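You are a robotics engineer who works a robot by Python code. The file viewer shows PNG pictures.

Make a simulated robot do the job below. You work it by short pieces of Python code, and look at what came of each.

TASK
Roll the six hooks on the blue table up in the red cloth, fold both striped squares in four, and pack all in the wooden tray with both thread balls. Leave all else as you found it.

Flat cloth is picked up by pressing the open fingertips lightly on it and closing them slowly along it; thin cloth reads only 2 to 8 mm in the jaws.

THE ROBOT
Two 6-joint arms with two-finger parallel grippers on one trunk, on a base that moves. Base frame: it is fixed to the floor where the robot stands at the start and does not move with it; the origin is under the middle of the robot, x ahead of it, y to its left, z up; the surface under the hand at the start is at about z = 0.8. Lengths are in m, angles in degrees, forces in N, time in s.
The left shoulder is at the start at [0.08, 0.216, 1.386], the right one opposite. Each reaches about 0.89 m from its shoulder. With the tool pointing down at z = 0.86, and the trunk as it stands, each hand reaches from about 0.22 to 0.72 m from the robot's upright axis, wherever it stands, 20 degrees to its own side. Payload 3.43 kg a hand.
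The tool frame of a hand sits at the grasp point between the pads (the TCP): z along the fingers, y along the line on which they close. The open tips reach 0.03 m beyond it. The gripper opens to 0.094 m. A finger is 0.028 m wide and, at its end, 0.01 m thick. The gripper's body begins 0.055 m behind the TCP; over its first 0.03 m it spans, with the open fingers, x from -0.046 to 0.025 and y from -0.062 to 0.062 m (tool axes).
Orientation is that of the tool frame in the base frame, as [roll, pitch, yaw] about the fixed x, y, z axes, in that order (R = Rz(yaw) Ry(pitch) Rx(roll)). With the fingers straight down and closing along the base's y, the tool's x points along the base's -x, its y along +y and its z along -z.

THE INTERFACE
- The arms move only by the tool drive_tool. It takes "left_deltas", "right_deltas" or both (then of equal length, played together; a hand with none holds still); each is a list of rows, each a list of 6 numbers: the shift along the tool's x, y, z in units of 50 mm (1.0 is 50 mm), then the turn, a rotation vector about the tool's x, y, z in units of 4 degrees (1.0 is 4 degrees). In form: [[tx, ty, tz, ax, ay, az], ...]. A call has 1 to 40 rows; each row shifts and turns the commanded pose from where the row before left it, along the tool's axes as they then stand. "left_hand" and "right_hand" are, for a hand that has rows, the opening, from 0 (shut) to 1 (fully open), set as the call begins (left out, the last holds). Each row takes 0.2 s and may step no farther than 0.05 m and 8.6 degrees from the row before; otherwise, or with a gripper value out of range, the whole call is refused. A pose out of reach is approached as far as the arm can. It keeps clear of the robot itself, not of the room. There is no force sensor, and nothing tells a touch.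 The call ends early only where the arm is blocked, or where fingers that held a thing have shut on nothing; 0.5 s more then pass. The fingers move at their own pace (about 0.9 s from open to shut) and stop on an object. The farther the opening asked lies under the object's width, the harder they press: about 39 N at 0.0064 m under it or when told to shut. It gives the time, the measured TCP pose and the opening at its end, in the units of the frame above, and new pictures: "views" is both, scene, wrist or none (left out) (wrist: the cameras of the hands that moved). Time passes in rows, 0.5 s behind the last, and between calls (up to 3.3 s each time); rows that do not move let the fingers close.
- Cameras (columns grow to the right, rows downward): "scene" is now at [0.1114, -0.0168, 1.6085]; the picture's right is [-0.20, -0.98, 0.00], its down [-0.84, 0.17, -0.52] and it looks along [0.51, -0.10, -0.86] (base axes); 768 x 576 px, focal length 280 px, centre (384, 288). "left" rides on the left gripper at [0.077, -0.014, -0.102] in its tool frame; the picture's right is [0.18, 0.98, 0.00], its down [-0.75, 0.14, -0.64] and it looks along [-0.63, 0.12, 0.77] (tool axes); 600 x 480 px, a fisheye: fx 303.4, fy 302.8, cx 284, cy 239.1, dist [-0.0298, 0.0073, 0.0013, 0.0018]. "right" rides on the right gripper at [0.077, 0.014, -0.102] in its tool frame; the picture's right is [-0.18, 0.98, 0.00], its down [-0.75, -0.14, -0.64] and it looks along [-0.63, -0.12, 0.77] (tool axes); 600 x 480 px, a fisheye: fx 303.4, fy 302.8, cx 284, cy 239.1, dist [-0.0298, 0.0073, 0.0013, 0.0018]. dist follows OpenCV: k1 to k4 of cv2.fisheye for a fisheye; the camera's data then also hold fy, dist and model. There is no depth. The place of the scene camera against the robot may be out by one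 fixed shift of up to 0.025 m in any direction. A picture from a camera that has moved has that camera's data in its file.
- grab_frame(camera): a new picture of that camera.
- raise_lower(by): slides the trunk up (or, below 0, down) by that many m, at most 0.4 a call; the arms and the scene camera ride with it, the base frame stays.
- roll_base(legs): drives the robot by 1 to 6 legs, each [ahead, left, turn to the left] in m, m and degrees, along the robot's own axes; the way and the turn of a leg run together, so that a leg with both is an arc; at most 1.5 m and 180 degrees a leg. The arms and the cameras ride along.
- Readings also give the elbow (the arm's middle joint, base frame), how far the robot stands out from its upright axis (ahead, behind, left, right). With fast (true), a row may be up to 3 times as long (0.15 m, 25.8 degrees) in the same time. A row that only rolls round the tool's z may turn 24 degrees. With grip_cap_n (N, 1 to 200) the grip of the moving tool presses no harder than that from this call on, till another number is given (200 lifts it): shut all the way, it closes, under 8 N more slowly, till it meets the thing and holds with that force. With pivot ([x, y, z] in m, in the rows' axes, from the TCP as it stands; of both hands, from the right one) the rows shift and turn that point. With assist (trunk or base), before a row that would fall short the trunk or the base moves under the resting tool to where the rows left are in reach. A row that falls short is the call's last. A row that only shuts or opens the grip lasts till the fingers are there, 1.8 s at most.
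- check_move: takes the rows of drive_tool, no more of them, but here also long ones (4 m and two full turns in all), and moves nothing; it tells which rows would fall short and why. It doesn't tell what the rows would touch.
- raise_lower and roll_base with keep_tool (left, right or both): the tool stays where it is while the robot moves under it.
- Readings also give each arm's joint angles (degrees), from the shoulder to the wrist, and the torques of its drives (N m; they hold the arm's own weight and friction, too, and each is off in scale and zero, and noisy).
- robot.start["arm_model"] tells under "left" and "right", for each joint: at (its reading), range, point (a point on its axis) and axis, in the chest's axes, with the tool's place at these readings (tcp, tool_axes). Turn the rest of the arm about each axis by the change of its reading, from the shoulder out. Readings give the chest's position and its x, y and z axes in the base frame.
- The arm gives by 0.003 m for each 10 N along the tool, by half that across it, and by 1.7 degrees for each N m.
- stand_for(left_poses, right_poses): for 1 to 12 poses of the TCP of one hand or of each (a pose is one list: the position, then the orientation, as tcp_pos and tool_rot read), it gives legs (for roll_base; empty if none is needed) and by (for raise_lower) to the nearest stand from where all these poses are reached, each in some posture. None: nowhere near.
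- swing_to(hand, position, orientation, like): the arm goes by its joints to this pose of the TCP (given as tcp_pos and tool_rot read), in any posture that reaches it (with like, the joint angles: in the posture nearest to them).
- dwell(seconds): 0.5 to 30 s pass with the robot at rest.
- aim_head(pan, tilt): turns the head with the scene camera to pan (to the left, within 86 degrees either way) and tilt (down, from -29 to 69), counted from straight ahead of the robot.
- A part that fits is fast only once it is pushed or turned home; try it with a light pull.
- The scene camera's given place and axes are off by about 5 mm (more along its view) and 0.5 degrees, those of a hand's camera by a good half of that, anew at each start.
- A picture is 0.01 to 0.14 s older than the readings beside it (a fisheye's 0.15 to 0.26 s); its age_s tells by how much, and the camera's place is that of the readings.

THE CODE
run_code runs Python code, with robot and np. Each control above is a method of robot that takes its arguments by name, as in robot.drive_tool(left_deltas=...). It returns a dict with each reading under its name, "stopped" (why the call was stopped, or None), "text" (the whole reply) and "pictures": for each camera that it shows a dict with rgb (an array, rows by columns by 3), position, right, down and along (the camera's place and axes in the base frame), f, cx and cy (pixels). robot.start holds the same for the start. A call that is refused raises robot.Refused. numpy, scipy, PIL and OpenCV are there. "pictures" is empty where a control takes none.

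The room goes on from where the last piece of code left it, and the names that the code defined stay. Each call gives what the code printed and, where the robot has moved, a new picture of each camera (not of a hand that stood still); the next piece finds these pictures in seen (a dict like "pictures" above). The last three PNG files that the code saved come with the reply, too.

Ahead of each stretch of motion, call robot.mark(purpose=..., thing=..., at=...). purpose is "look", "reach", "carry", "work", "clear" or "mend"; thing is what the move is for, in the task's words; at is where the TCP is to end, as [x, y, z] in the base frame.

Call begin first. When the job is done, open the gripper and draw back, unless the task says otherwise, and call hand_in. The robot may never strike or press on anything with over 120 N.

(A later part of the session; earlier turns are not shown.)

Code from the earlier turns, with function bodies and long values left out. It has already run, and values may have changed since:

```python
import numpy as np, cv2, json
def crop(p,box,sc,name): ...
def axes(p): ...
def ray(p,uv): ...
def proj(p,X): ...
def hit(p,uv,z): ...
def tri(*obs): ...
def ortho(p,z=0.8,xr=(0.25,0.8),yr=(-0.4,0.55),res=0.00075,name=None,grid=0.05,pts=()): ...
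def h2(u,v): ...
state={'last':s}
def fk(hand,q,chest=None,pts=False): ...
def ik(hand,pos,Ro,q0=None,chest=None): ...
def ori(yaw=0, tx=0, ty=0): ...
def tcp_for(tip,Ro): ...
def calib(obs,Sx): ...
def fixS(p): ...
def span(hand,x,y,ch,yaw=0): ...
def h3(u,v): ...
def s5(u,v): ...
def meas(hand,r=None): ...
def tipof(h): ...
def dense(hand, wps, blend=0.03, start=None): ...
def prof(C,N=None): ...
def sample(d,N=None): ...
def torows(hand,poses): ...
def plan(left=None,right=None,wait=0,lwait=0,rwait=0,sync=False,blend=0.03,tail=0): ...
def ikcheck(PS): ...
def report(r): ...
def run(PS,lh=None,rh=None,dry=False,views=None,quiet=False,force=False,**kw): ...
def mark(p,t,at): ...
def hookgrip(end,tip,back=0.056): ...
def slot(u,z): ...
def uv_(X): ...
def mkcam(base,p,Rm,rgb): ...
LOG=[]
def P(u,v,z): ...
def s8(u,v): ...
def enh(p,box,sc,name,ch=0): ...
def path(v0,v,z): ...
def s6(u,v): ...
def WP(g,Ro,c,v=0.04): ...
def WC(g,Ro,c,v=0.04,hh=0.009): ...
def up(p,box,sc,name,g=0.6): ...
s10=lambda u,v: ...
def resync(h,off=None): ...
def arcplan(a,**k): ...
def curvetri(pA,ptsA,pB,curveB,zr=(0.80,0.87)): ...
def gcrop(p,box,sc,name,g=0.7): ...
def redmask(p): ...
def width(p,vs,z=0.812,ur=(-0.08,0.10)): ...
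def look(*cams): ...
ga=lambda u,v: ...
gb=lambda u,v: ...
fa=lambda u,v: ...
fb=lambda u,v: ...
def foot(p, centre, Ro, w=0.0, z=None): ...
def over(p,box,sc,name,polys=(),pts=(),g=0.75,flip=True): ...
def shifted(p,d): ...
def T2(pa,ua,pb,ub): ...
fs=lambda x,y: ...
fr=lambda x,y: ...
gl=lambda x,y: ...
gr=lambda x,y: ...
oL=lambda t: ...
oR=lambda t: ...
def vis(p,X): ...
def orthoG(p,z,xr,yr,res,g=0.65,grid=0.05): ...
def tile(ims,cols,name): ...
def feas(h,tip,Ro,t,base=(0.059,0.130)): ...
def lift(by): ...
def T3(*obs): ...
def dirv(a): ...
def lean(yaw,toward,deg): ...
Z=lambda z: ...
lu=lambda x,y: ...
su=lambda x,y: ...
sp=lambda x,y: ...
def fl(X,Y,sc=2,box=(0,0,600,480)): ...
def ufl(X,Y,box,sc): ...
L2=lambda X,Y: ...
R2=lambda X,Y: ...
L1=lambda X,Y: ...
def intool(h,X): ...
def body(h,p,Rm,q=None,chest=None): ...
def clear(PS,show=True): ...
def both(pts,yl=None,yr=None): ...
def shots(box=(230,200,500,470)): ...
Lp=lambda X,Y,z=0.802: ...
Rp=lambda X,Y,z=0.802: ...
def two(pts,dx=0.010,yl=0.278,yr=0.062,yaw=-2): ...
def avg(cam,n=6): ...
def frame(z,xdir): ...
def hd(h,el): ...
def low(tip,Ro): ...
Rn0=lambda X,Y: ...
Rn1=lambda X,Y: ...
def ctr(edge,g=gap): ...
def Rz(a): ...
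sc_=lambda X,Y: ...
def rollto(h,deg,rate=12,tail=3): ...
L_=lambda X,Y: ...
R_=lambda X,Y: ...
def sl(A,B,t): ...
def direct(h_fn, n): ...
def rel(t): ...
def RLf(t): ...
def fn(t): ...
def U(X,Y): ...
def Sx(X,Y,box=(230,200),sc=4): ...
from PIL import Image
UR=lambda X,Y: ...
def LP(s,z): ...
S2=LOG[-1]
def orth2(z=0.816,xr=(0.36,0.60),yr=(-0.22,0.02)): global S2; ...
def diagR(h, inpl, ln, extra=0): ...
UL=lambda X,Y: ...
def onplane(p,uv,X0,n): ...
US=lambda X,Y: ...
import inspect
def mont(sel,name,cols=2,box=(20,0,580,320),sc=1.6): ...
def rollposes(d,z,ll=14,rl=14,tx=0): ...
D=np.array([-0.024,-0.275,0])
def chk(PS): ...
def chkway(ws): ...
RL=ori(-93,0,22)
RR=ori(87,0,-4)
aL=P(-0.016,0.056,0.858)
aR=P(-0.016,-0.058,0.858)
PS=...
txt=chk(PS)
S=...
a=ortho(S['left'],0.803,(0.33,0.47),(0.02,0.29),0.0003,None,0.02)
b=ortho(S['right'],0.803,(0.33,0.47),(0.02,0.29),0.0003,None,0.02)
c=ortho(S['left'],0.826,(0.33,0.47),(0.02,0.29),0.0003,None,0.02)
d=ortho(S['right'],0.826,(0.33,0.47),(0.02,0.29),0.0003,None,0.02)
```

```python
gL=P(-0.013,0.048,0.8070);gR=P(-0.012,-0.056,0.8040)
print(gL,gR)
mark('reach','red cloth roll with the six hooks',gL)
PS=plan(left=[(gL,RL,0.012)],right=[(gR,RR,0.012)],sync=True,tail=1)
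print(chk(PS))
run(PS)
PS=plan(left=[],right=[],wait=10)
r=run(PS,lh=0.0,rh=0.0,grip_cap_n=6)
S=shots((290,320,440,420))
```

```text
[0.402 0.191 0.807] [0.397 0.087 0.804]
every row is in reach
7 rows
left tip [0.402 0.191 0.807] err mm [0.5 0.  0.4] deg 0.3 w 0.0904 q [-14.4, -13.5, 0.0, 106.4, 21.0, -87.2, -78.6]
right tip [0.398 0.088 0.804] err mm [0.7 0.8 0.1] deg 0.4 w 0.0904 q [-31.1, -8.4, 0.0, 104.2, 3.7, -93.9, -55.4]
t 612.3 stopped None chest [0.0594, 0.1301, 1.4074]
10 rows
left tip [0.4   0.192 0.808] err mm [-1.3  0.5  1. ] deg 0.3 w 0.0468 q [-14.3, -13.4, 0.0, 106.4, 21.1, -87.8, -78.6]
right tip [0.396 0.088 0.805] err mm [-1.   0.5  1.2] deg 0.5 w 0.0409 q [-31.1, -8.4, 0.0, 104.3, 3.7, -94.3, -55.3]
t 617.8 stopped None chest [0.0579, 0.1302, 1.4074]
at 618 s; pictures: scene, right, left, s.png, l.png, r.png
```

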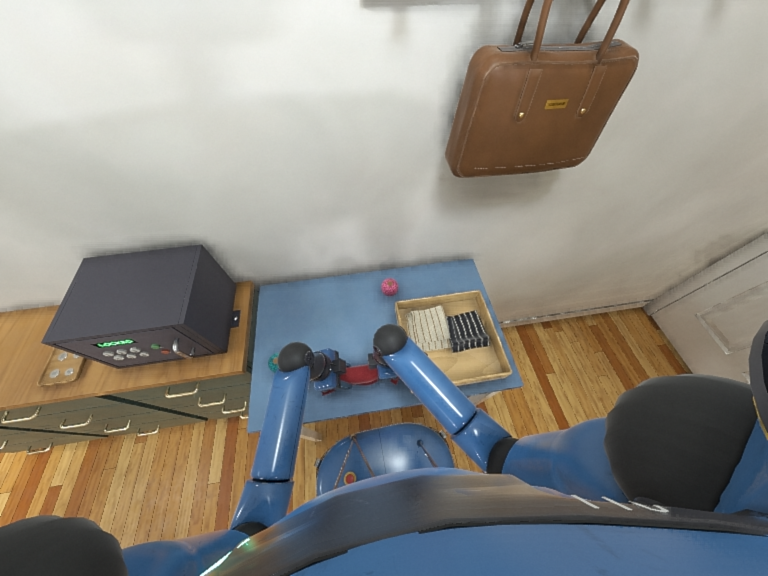

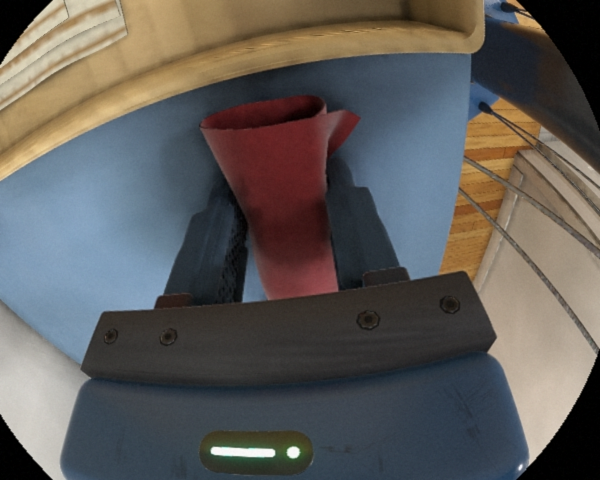

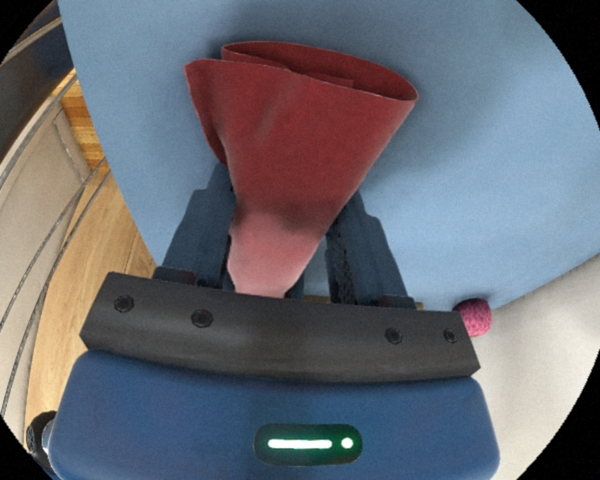

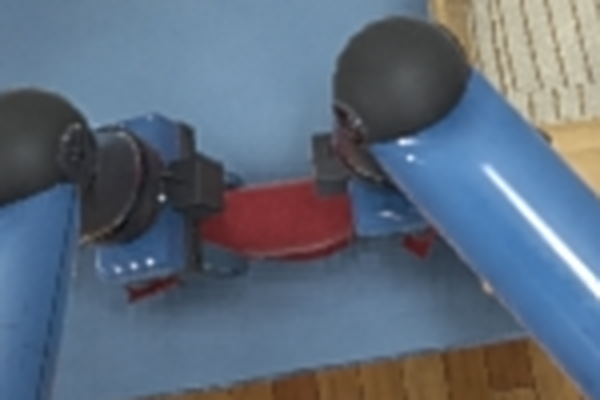

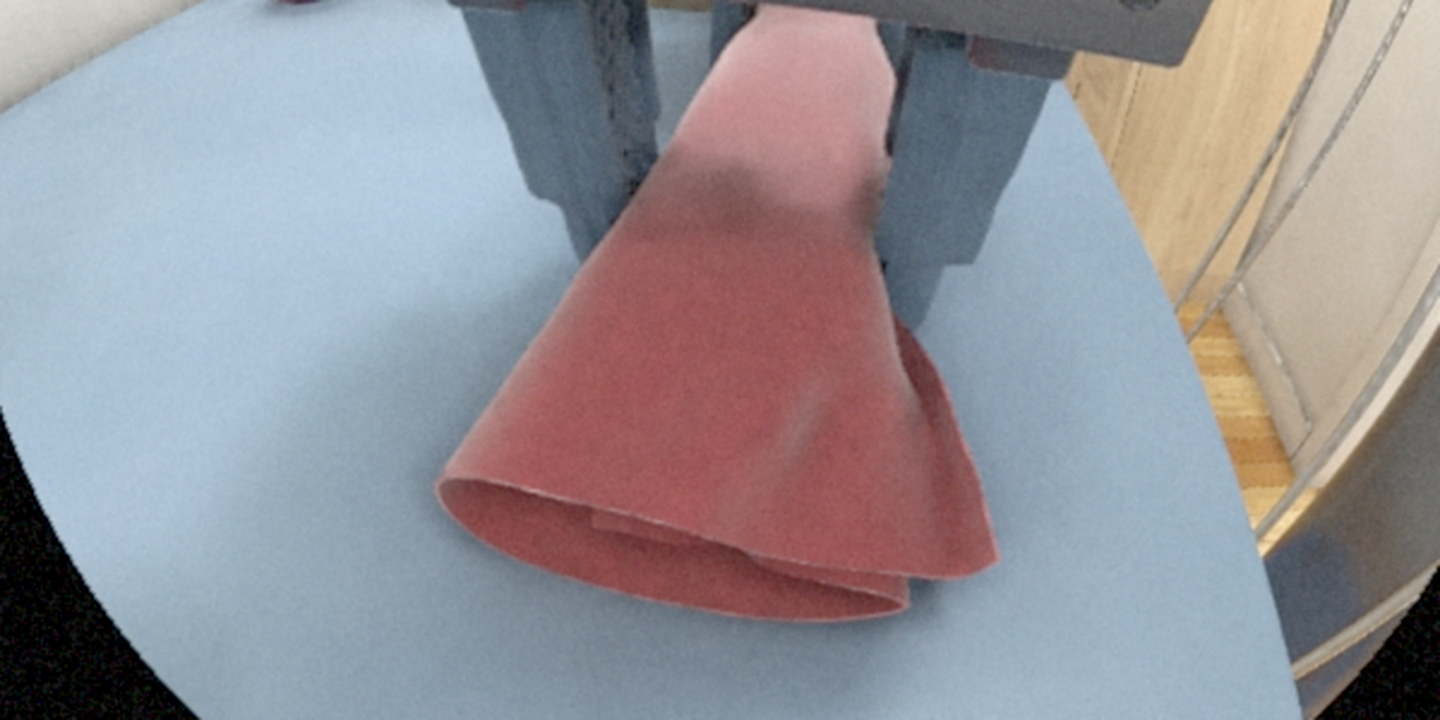

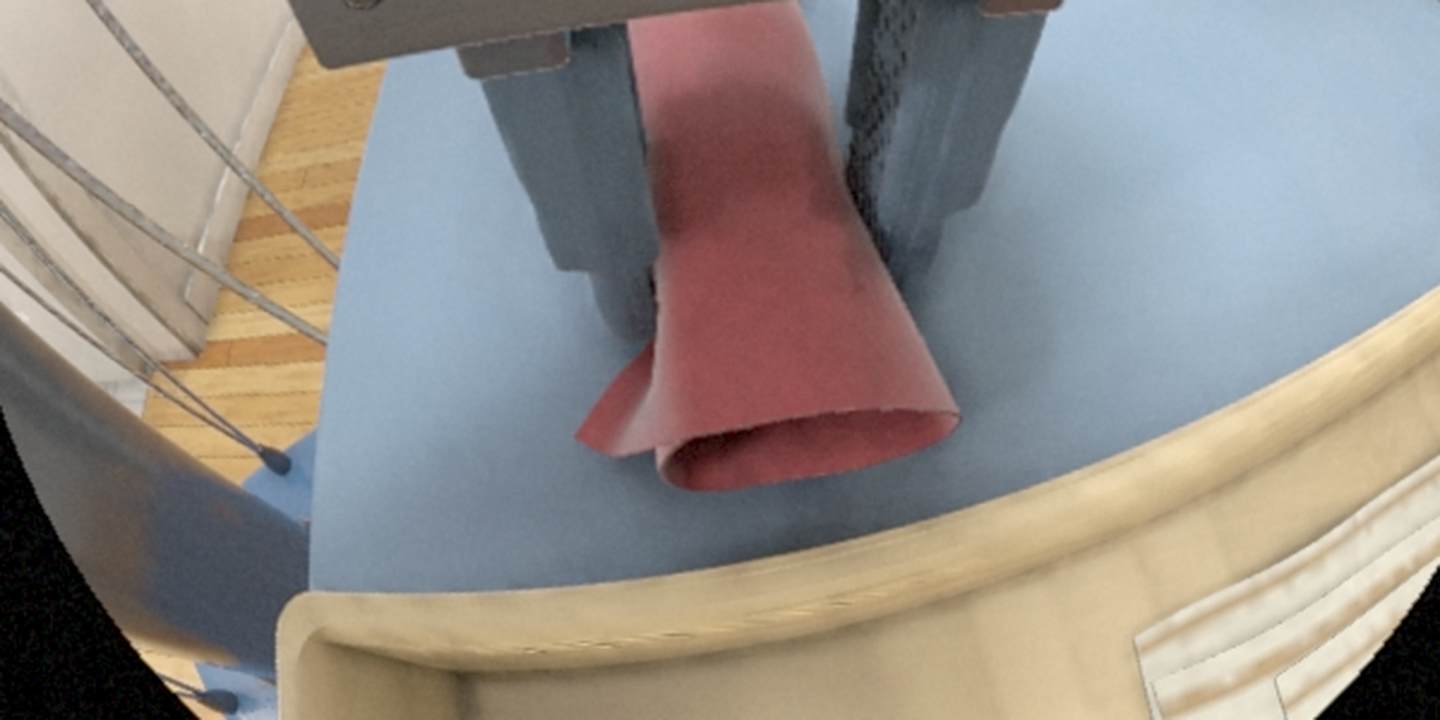

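```python
mark('carry','red cloth roll with the six hooks',gL+[0,0,0.03])
r=run(plan(left=[],wait=2),lh=0.0,grip_cap_n=14)
if r['left_grip_width']>0.043:
    PS=plan(left=[(gL+[0,0,0.03],RL,0.006)],right=[(gR+[0,0,0.03],RR,0.006)],sync=True)
    r=run(PS)
S=shots((290,320,440,420))
```

```text
2 rows
left tip [0.397 0.192 0.808] err mm [-4.4  1.   0.7] deg 0.4 w 0.0462 q [-14.2, -13.6, 0.0, 106.4, 21.3, -87.9, -78.8]
right tip [0.393 0.088 0.805] err mm [-3.6  0.5  1.2] deg 0.8 w 0.0409 q [-31.2, -8.5, 0.0, 104.3, 3.9, -94.5, -55.4]
t 619.4 stopped None chest [0.0562, 0.1302, 1.4074]
7 rows
left tip [0.403 0.191 0.838] err mm [0.9 0.1 0.6] deg 0.3 w 0.0454 q [-14.3, -13.4, 0.0, 111.8, 21.0, -92.5, -76.6]
right tip [0.398 0.088 0.835] err mm [1.2 0.3 0.6] deg 0.3 w 0.0409 q [-31.1, -8.3, 0.0, 109.5, 3.6, -99.3, -55.1]
t 621.4 stopped None chest [0.0593, 0.1301, 1.4074]
at 622 s; pictures: scene, right, left, s.png, l.png, r.png
```

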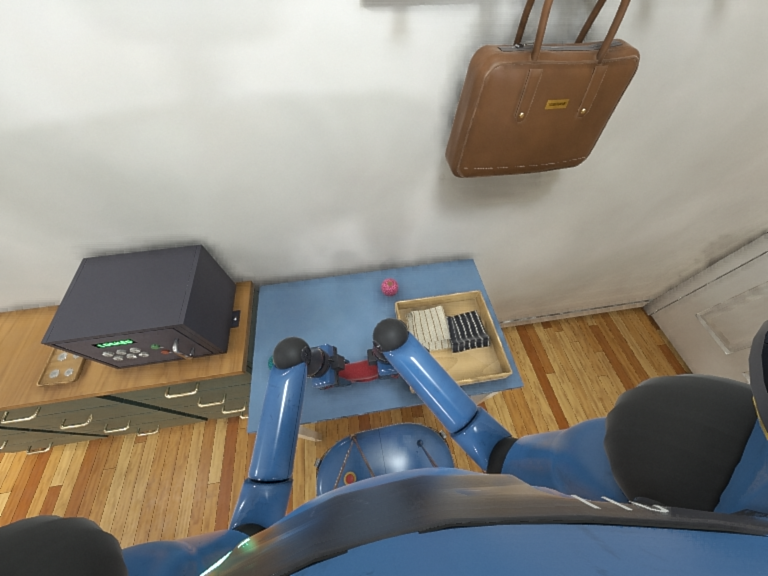

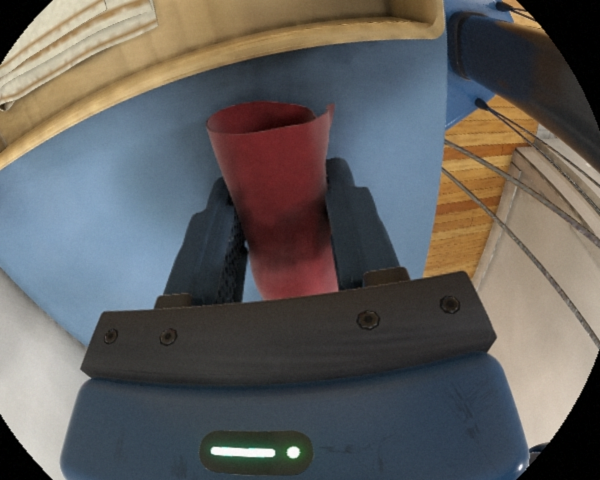

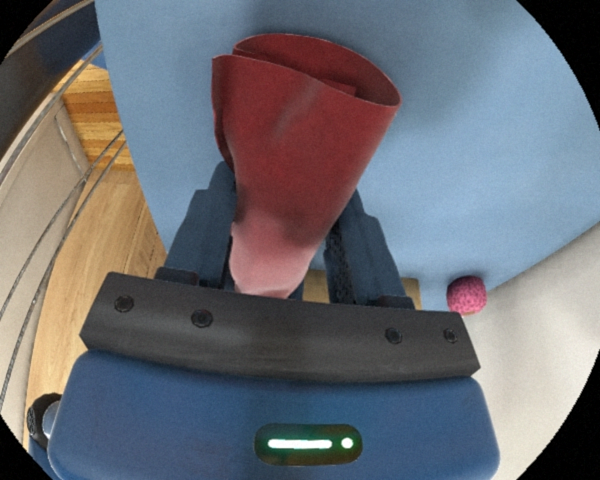

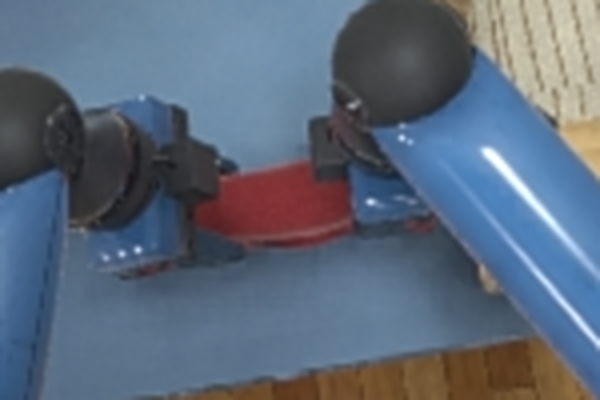

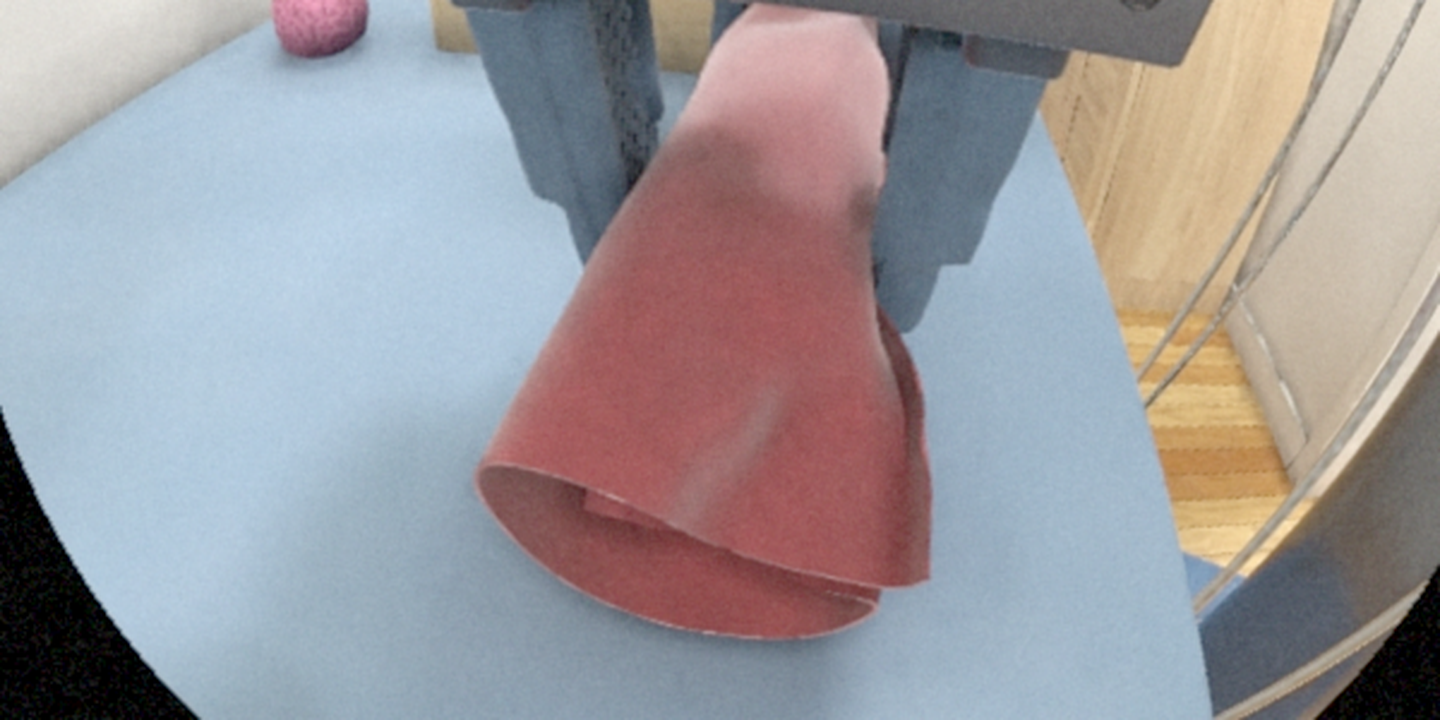

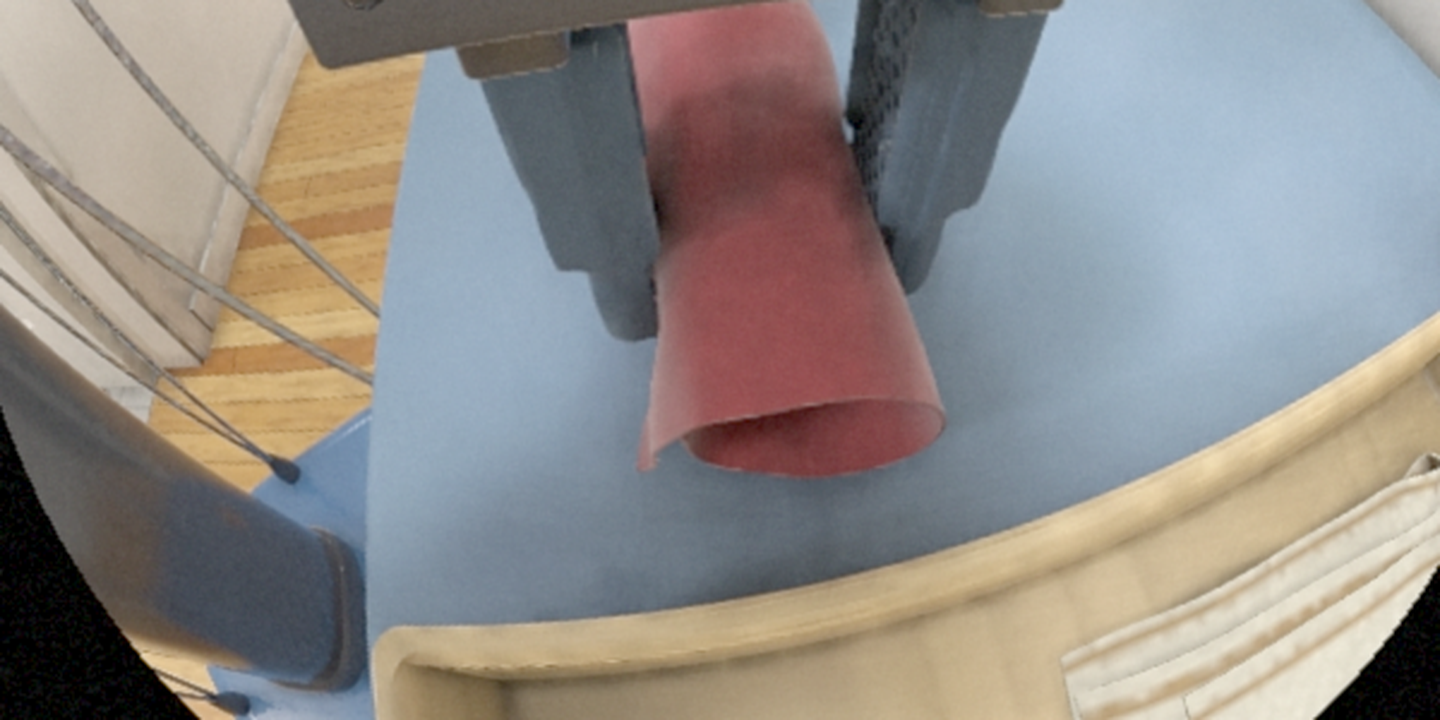

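```python
D=np.array([-0.020,-0.2735,0])
offs=[(np.array([0,0,0.087]),0.012),(D+[0,0,0.087],0.02),(D+[0,0,0.066],0.01)]
mark('carry','red cloth roll with the six hooks',gL+offs[-1][0])
PS=plan(left=[(gL+o,RL,v) for o,v in offs],right=[(gR+o,RR,v) for o,v in offs],sync=True,blend=0.02)
sep=[np.round((a[0]-b[0])*1000,1) for a,b in zip(PS['left'],PS['right'])];print(np.ptp(sep,axis=0),len(sep))
for p,_ in PS['right'][:10]: print(p+RR[:,2]*.03)
txt=chk(PS);print(txt,clear(PS,False))
if 'every row' in txt and np.ptp(sep,axis=0).max()<1:
    r=run(PS)
    S=shots((370,280,520,410))
```

```text
[0. 0. 0.] 21
[0.397 0.087 0.84 ]
[0.397 0.087 0.852]
[0.397 0.087 0.864]
[0.397 0.087 0.876]
[0.397 0.082 0.886]
[0.395 0.063 0.891]
[0.394 0.044 0.891]
[0.392 0.024 0.891]
[0.391 0.004 0.891]
[ 0.39  -0.016  0.891]
every row is in reach (0, np.float64(0.061), 'body', 'body', np.float64(0.104))
21 rows
left tip [ 0.382 -0.082  0.873] err mm [ 0.8 -0.1 -0.1] deg 0.2 w 0.0448 q [-54.5, 10.1, 0.0, 92.7, 12.5, -84.5, -37.8]
right tip [ 0.378 -0.186  0.871] err mm [0.7 0.6 0.6] deg 0.3 w 0.0409 q [26.0, -13.4, 0.0, 120.7, 3.8, -109.2, -111.6]
t 627.9 stopped None chest [0.0594, 0.13, 1.4074]
at 628 s; pictures: scene, right, left, s.png, l.png, r.png
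```

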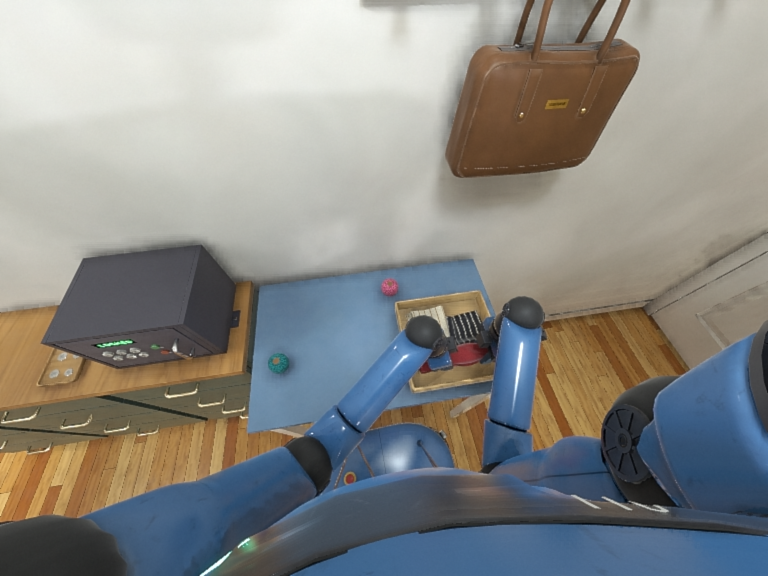

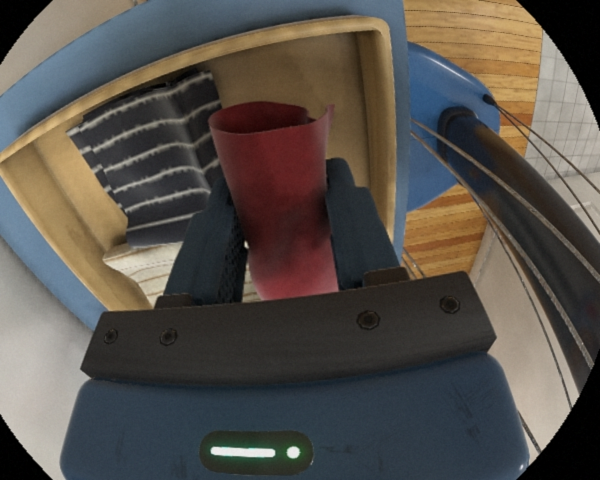

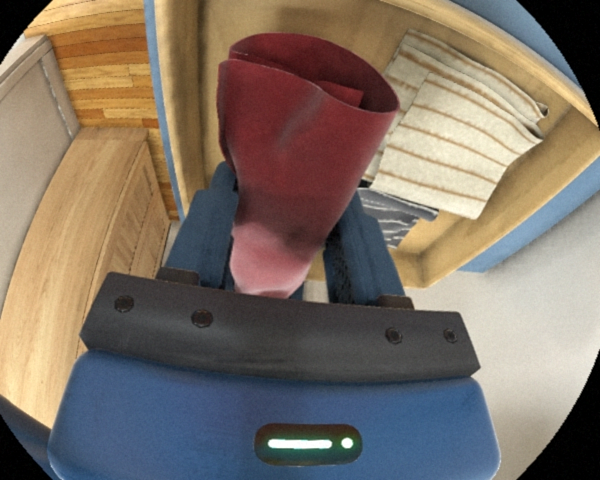

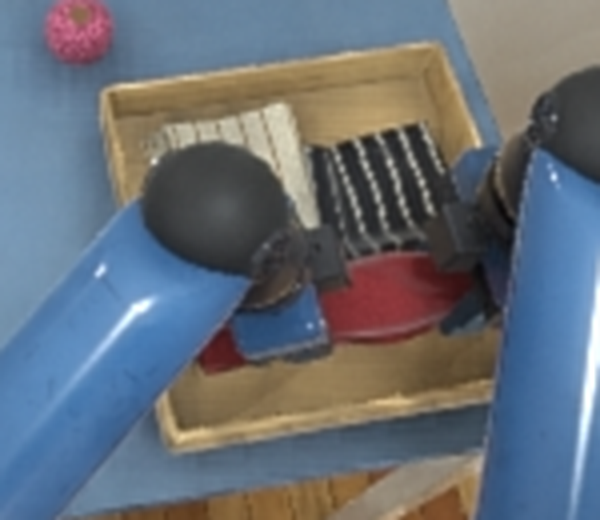

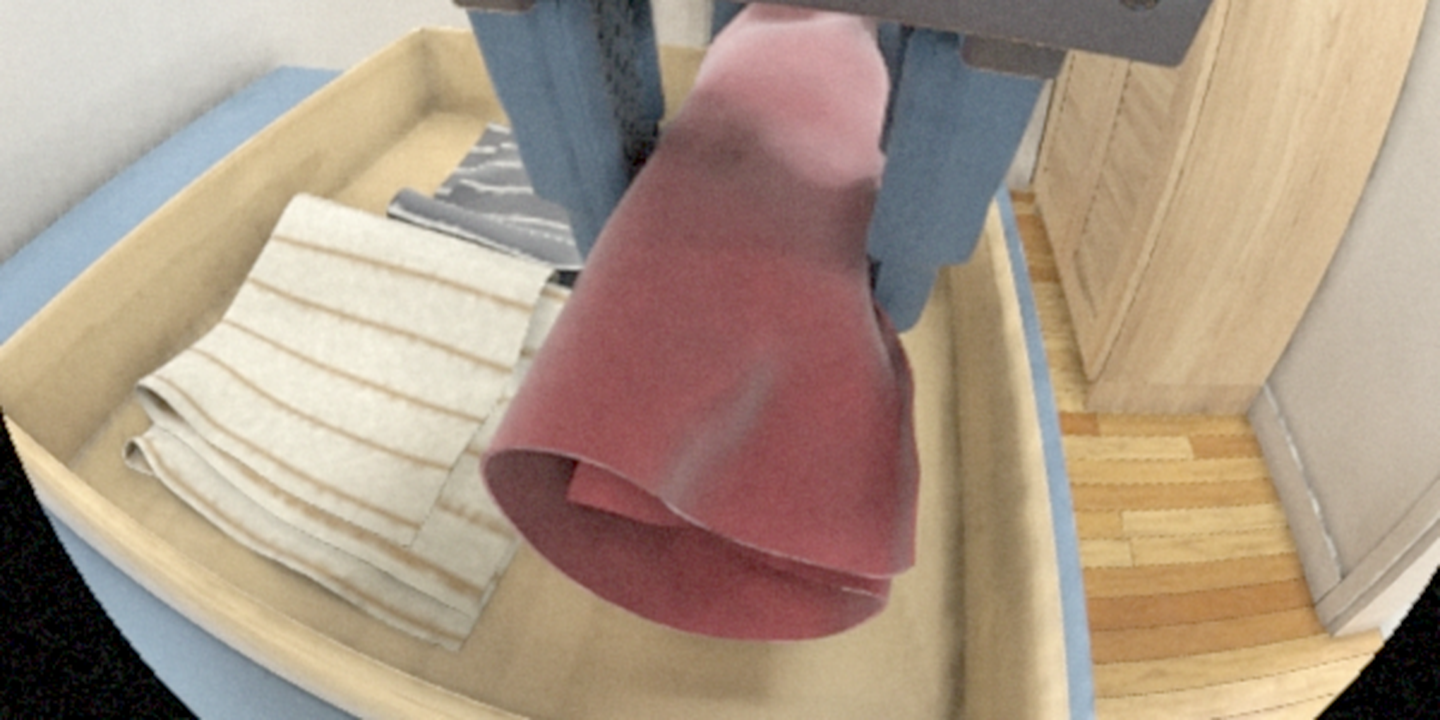

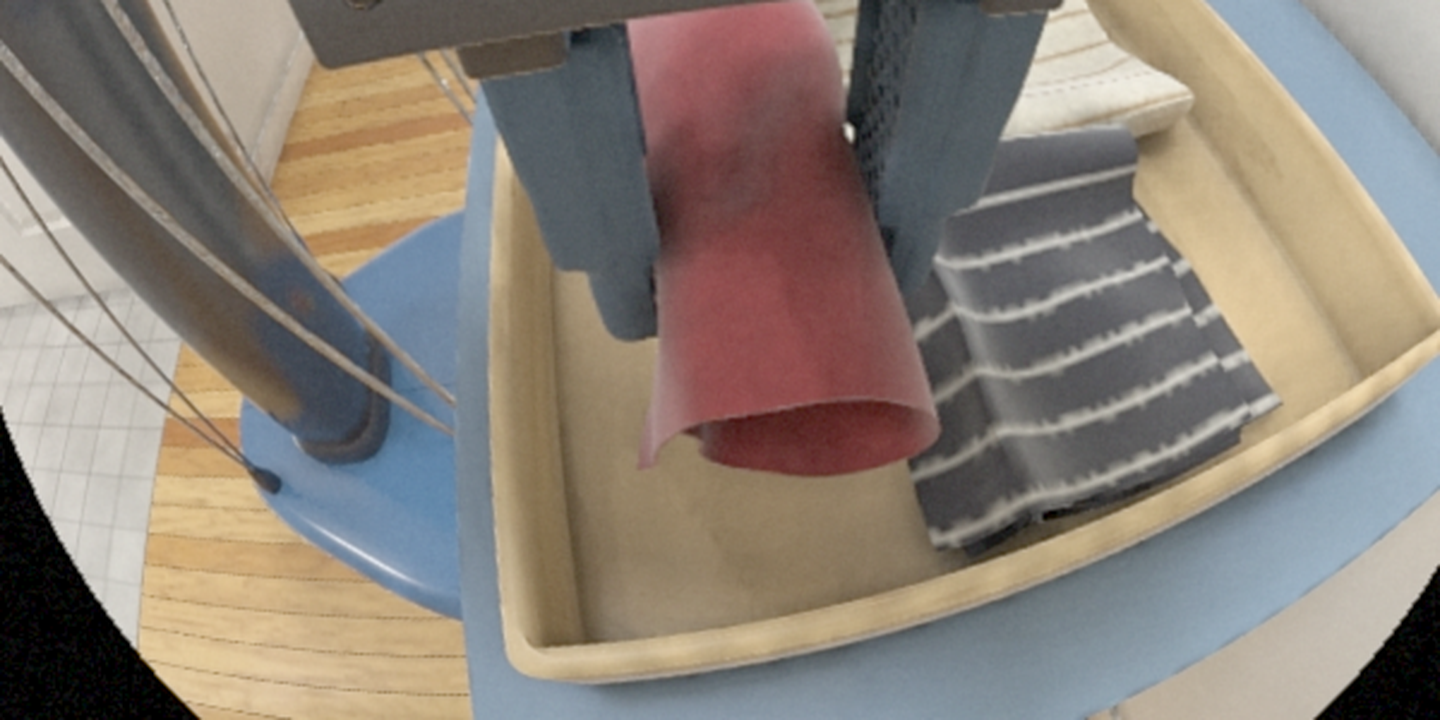

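```python
a=ortho(S['left'],0.852,(0.29,0.47),(-0.28,0.04),0.0004,None,0.02);b=ortho(S['right'],0.852,(0.29,0.47),(-0.28,0.04),0.0004,None,0.02)
c=ortho(S['left'],0.875,(0.29,0.47),(-0.28,0.04),0.0004,None,0.02);d=ortho(S['right'],0.875,(0.29,0.47),(-0.28,0.04),0.0004,None,0.02)
Image.fromarray(np.vstack([np.hstack([np.array(a),np.array(b)]),np.hstack([np.array(c),np.array(d)])])).save('o.png')
D1=np.array([-0.021,-0.2735,0]);D2=np.array([-0.028,-0.2735,0])
offs=[(D1+[0,0,0.022],0.01),(D2+[0,0,0.0065],0.005)]
PS=plan(left=[(gL+o,RL,v) for o,v in offs],right=[(gR+o,RR,v) for o,v in offs],sync=True,blend=0.01)
print(chk(PS),len(PS['left']))
print(low(gL+offs[-1][0],RL))
```

```text
every row is in reach 9
[array([ 0.313, -0.024,  0.882]), array([ 0.437, -0.03 ,  0.884]), array([0.349, 0.067, 0.899])]
at 632 s; pictures: scene, o.png
```

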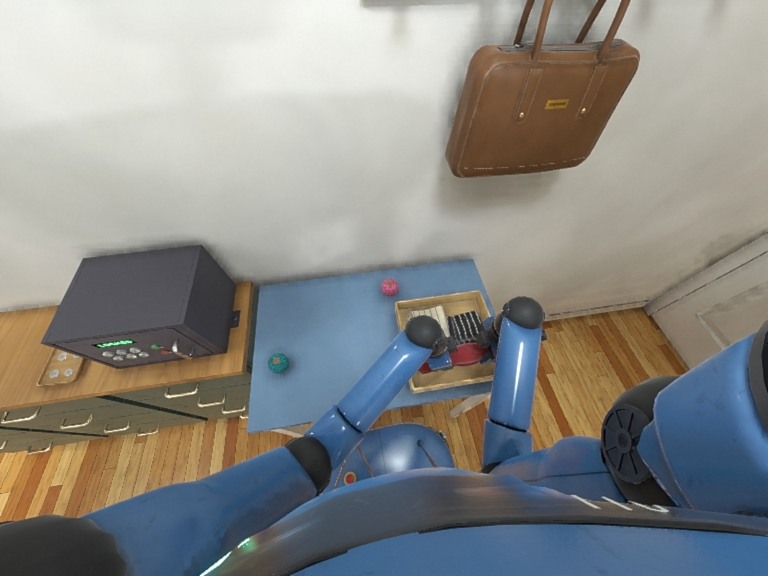

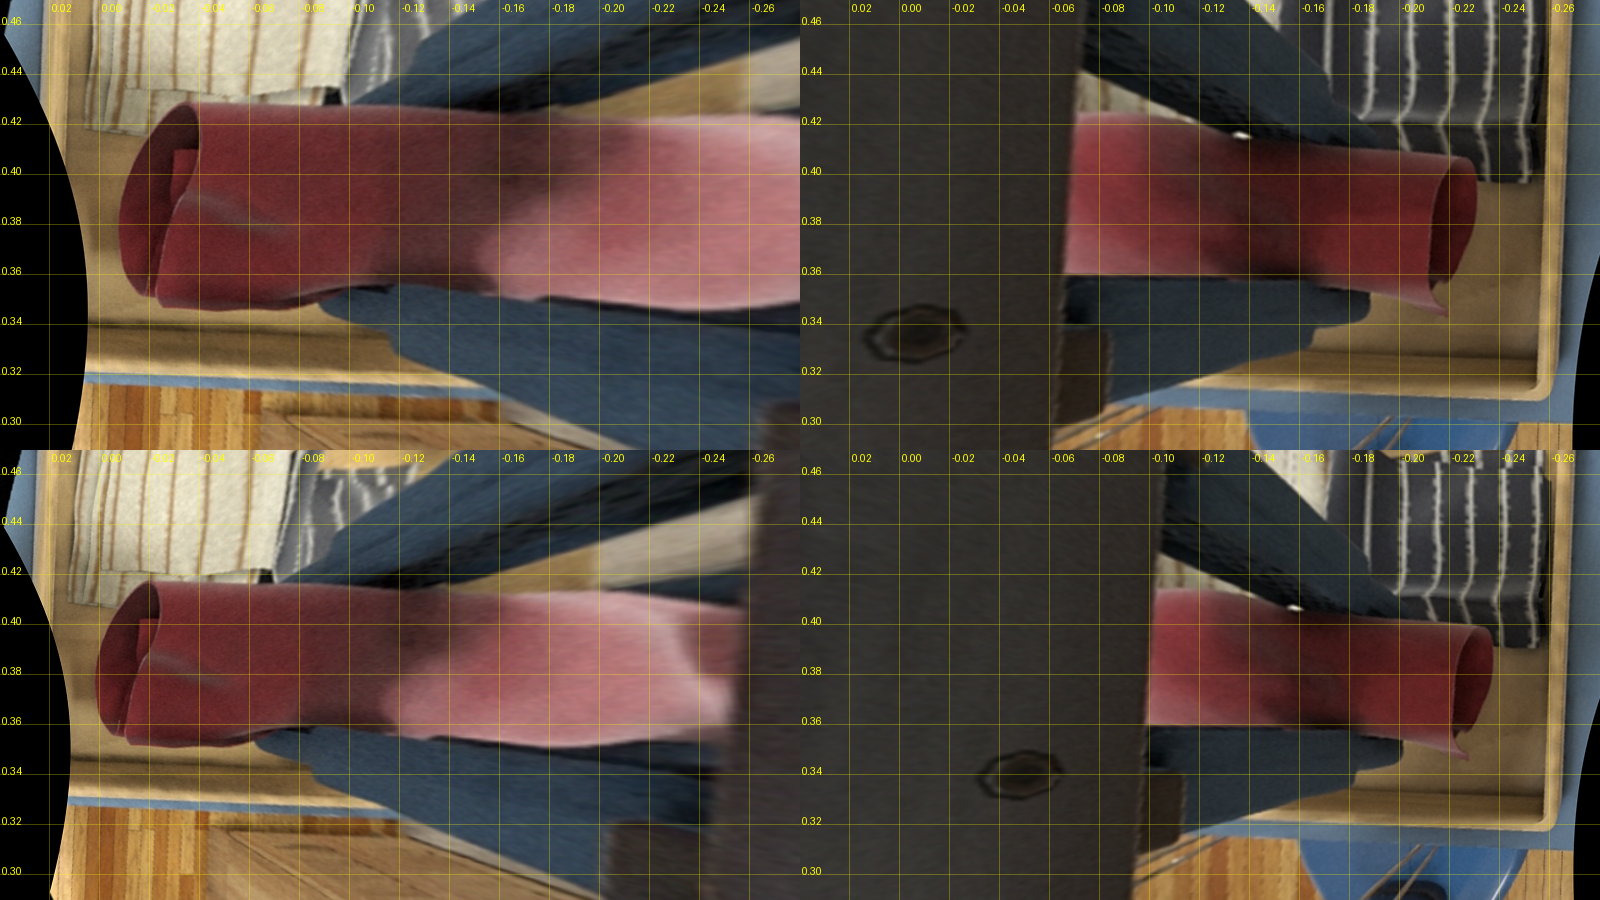

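```python
D1=np.array([-0.021,-0.2755,0]);D2=np.array([-0.028,-0.2755,0])
offs=[(D1+[0,0,0.022],0.01),(D2+[0,0,0.006],0.005)]
mark('carry','red cloth roll with the six hooks',gL+offs[-1][0])
PS=plan(left=[(gL+o,RL,v) for o,v in offs],right=[(gR+o,RR,v) for o,v in offs],sync=True,blend=0.01)
txt=chk(PS);print(txt)
if 'every row' in txt:
    r=run(PS)
    S=shots((370,280,520,410))
```

```text
every row is in reach
9 rows
left tip [ 0.374 -0.084  0.815] err mm [ 0.4 -0.1  1.8] deg 0.2 w 0.0451 q [-55.5, 9.5, 0.0, 82.9, 12.8, -74.5, -39.1]
right tip [ 0.369 -0.187  0.81 ] err mm [0.2 1.  0.4] deg 0.4 w 0.0409 q [27.2, -15.3, 0.0, 111.4, 3.6, -98.1, -113.4]
t 634.3 stopped None chest [0.0589, 0.1301, 1.4075]
at 635 s; pictures: scene, right, left, s.png, l.png, r.png
```

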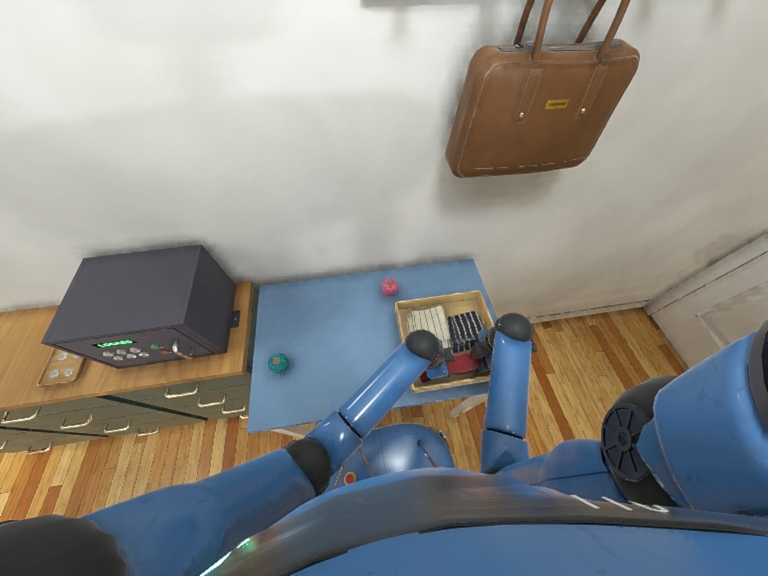

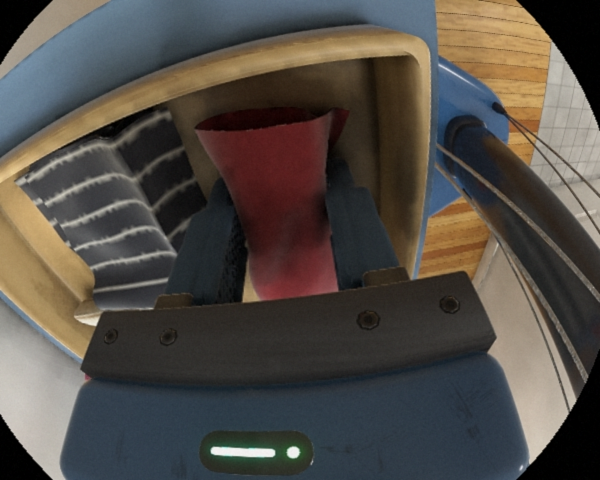

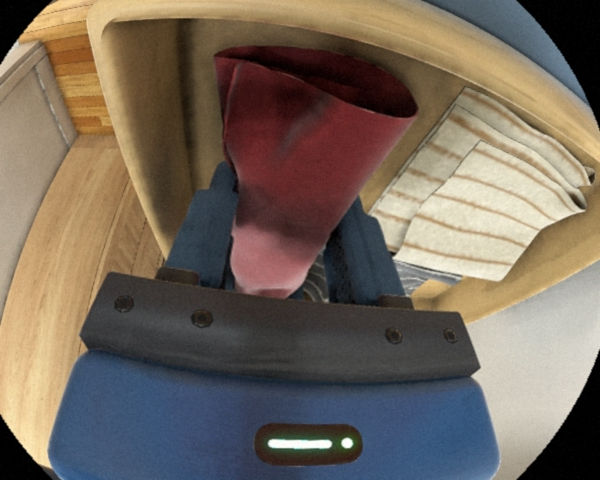

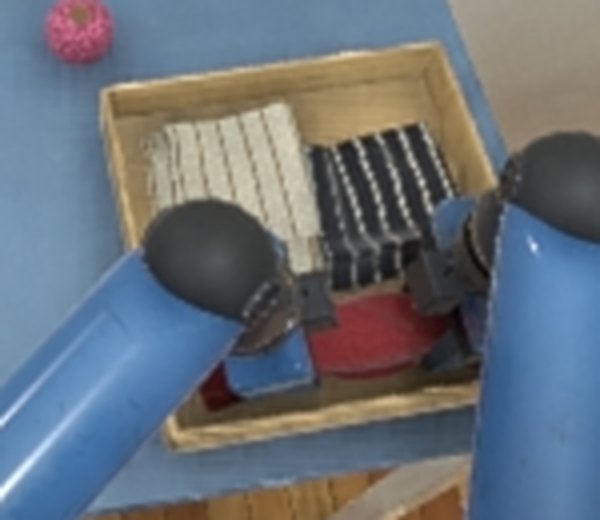

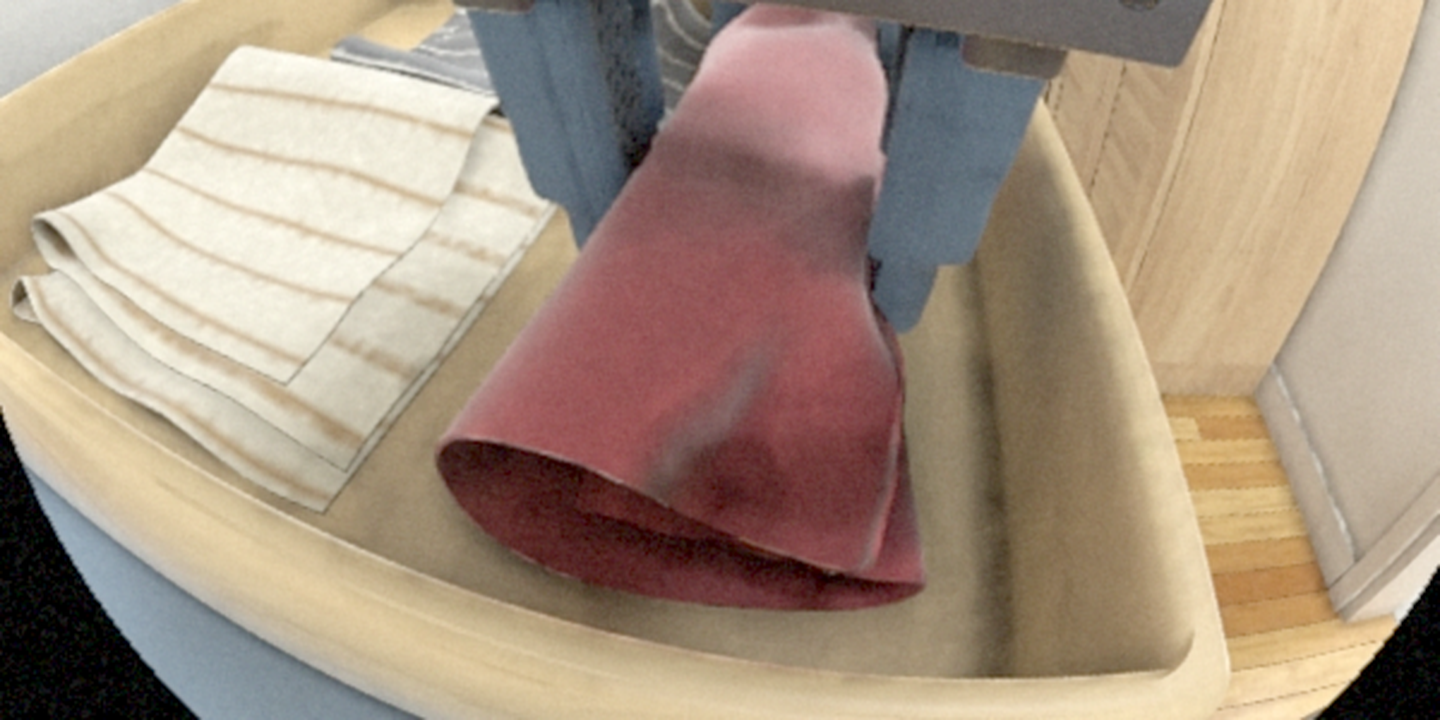

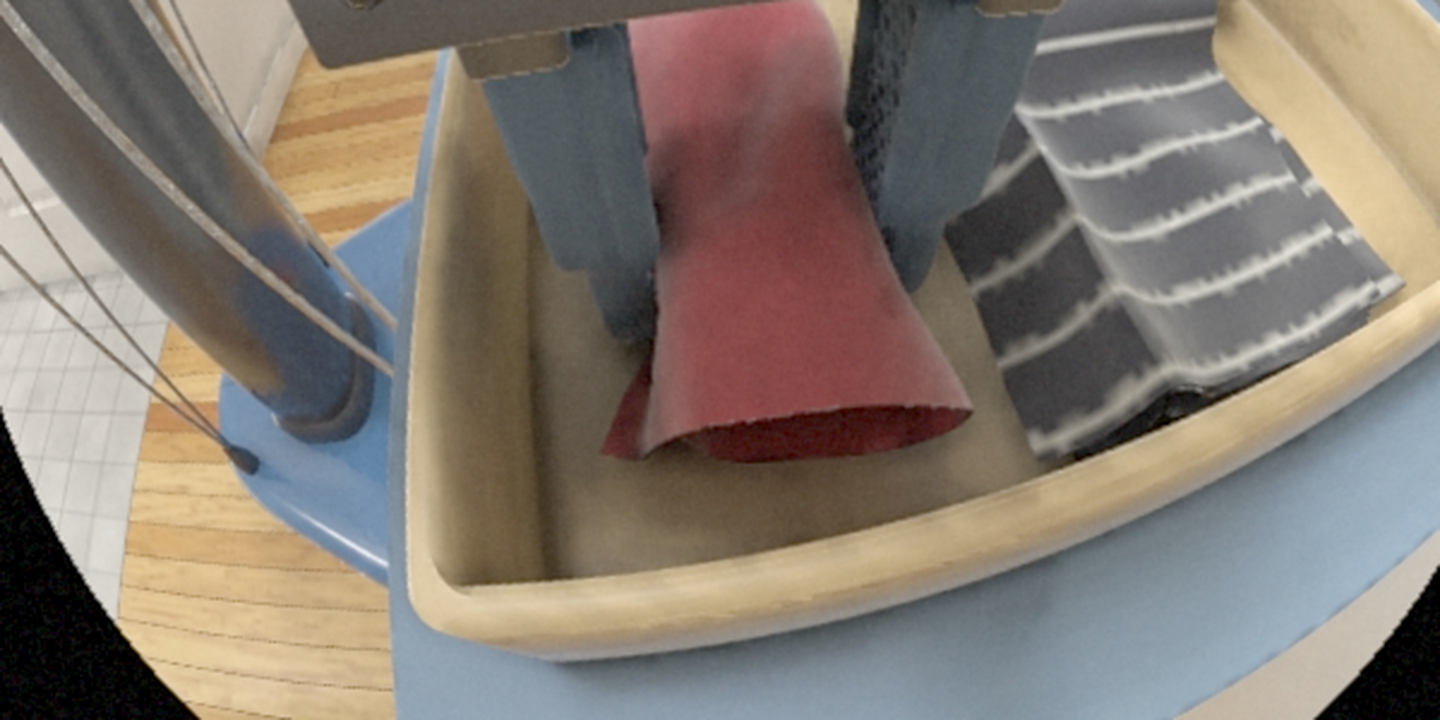

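```python
tl,tr=tipof('left'),tipof('right')
mark('clear','red cloth roll with the six hooks',tl+[0.004,0.012,0.065])
PS=plan(left=[(tl+[0.001,0.008,0.035],RL,0.008),(tl+[0.004,0.014,0.065],RL,0.015)],right=[(tr+[0.001,0,0.035],RR,0.008),(tr+[0.006,0,0.065],RR,0.015)],sync=True,wait=4)
txt=chk(PS);print(txt)
if 'every row' in txt:
    r=run(PS,lh=0.064,rh=0.06)
    S=shots((370,280,520,410))
```

```text
every row is in reach
12 rows
left tip [ 0.378 -0.071  0.878] err mm [ 0.6 -0.3  0.1] deg 0.3 w 0.0641 q [-54.0, 8.2, 0.0, 96.0, 12.6, -86.0, -38.0]
right tip [ 0.375 -0.188  0.876] err mm [0.1 0.5 0.6] deg 0.3 w 0.0596 q [26.7, -13.5, 0.0, 121.6, 3.8, -110.1, -112.2]
t 638.4 stopped None chest [0.0593, 0.13, 1.4074]
at 638 s; pictures: scene, right, left, s.png, l.png, r.png
```

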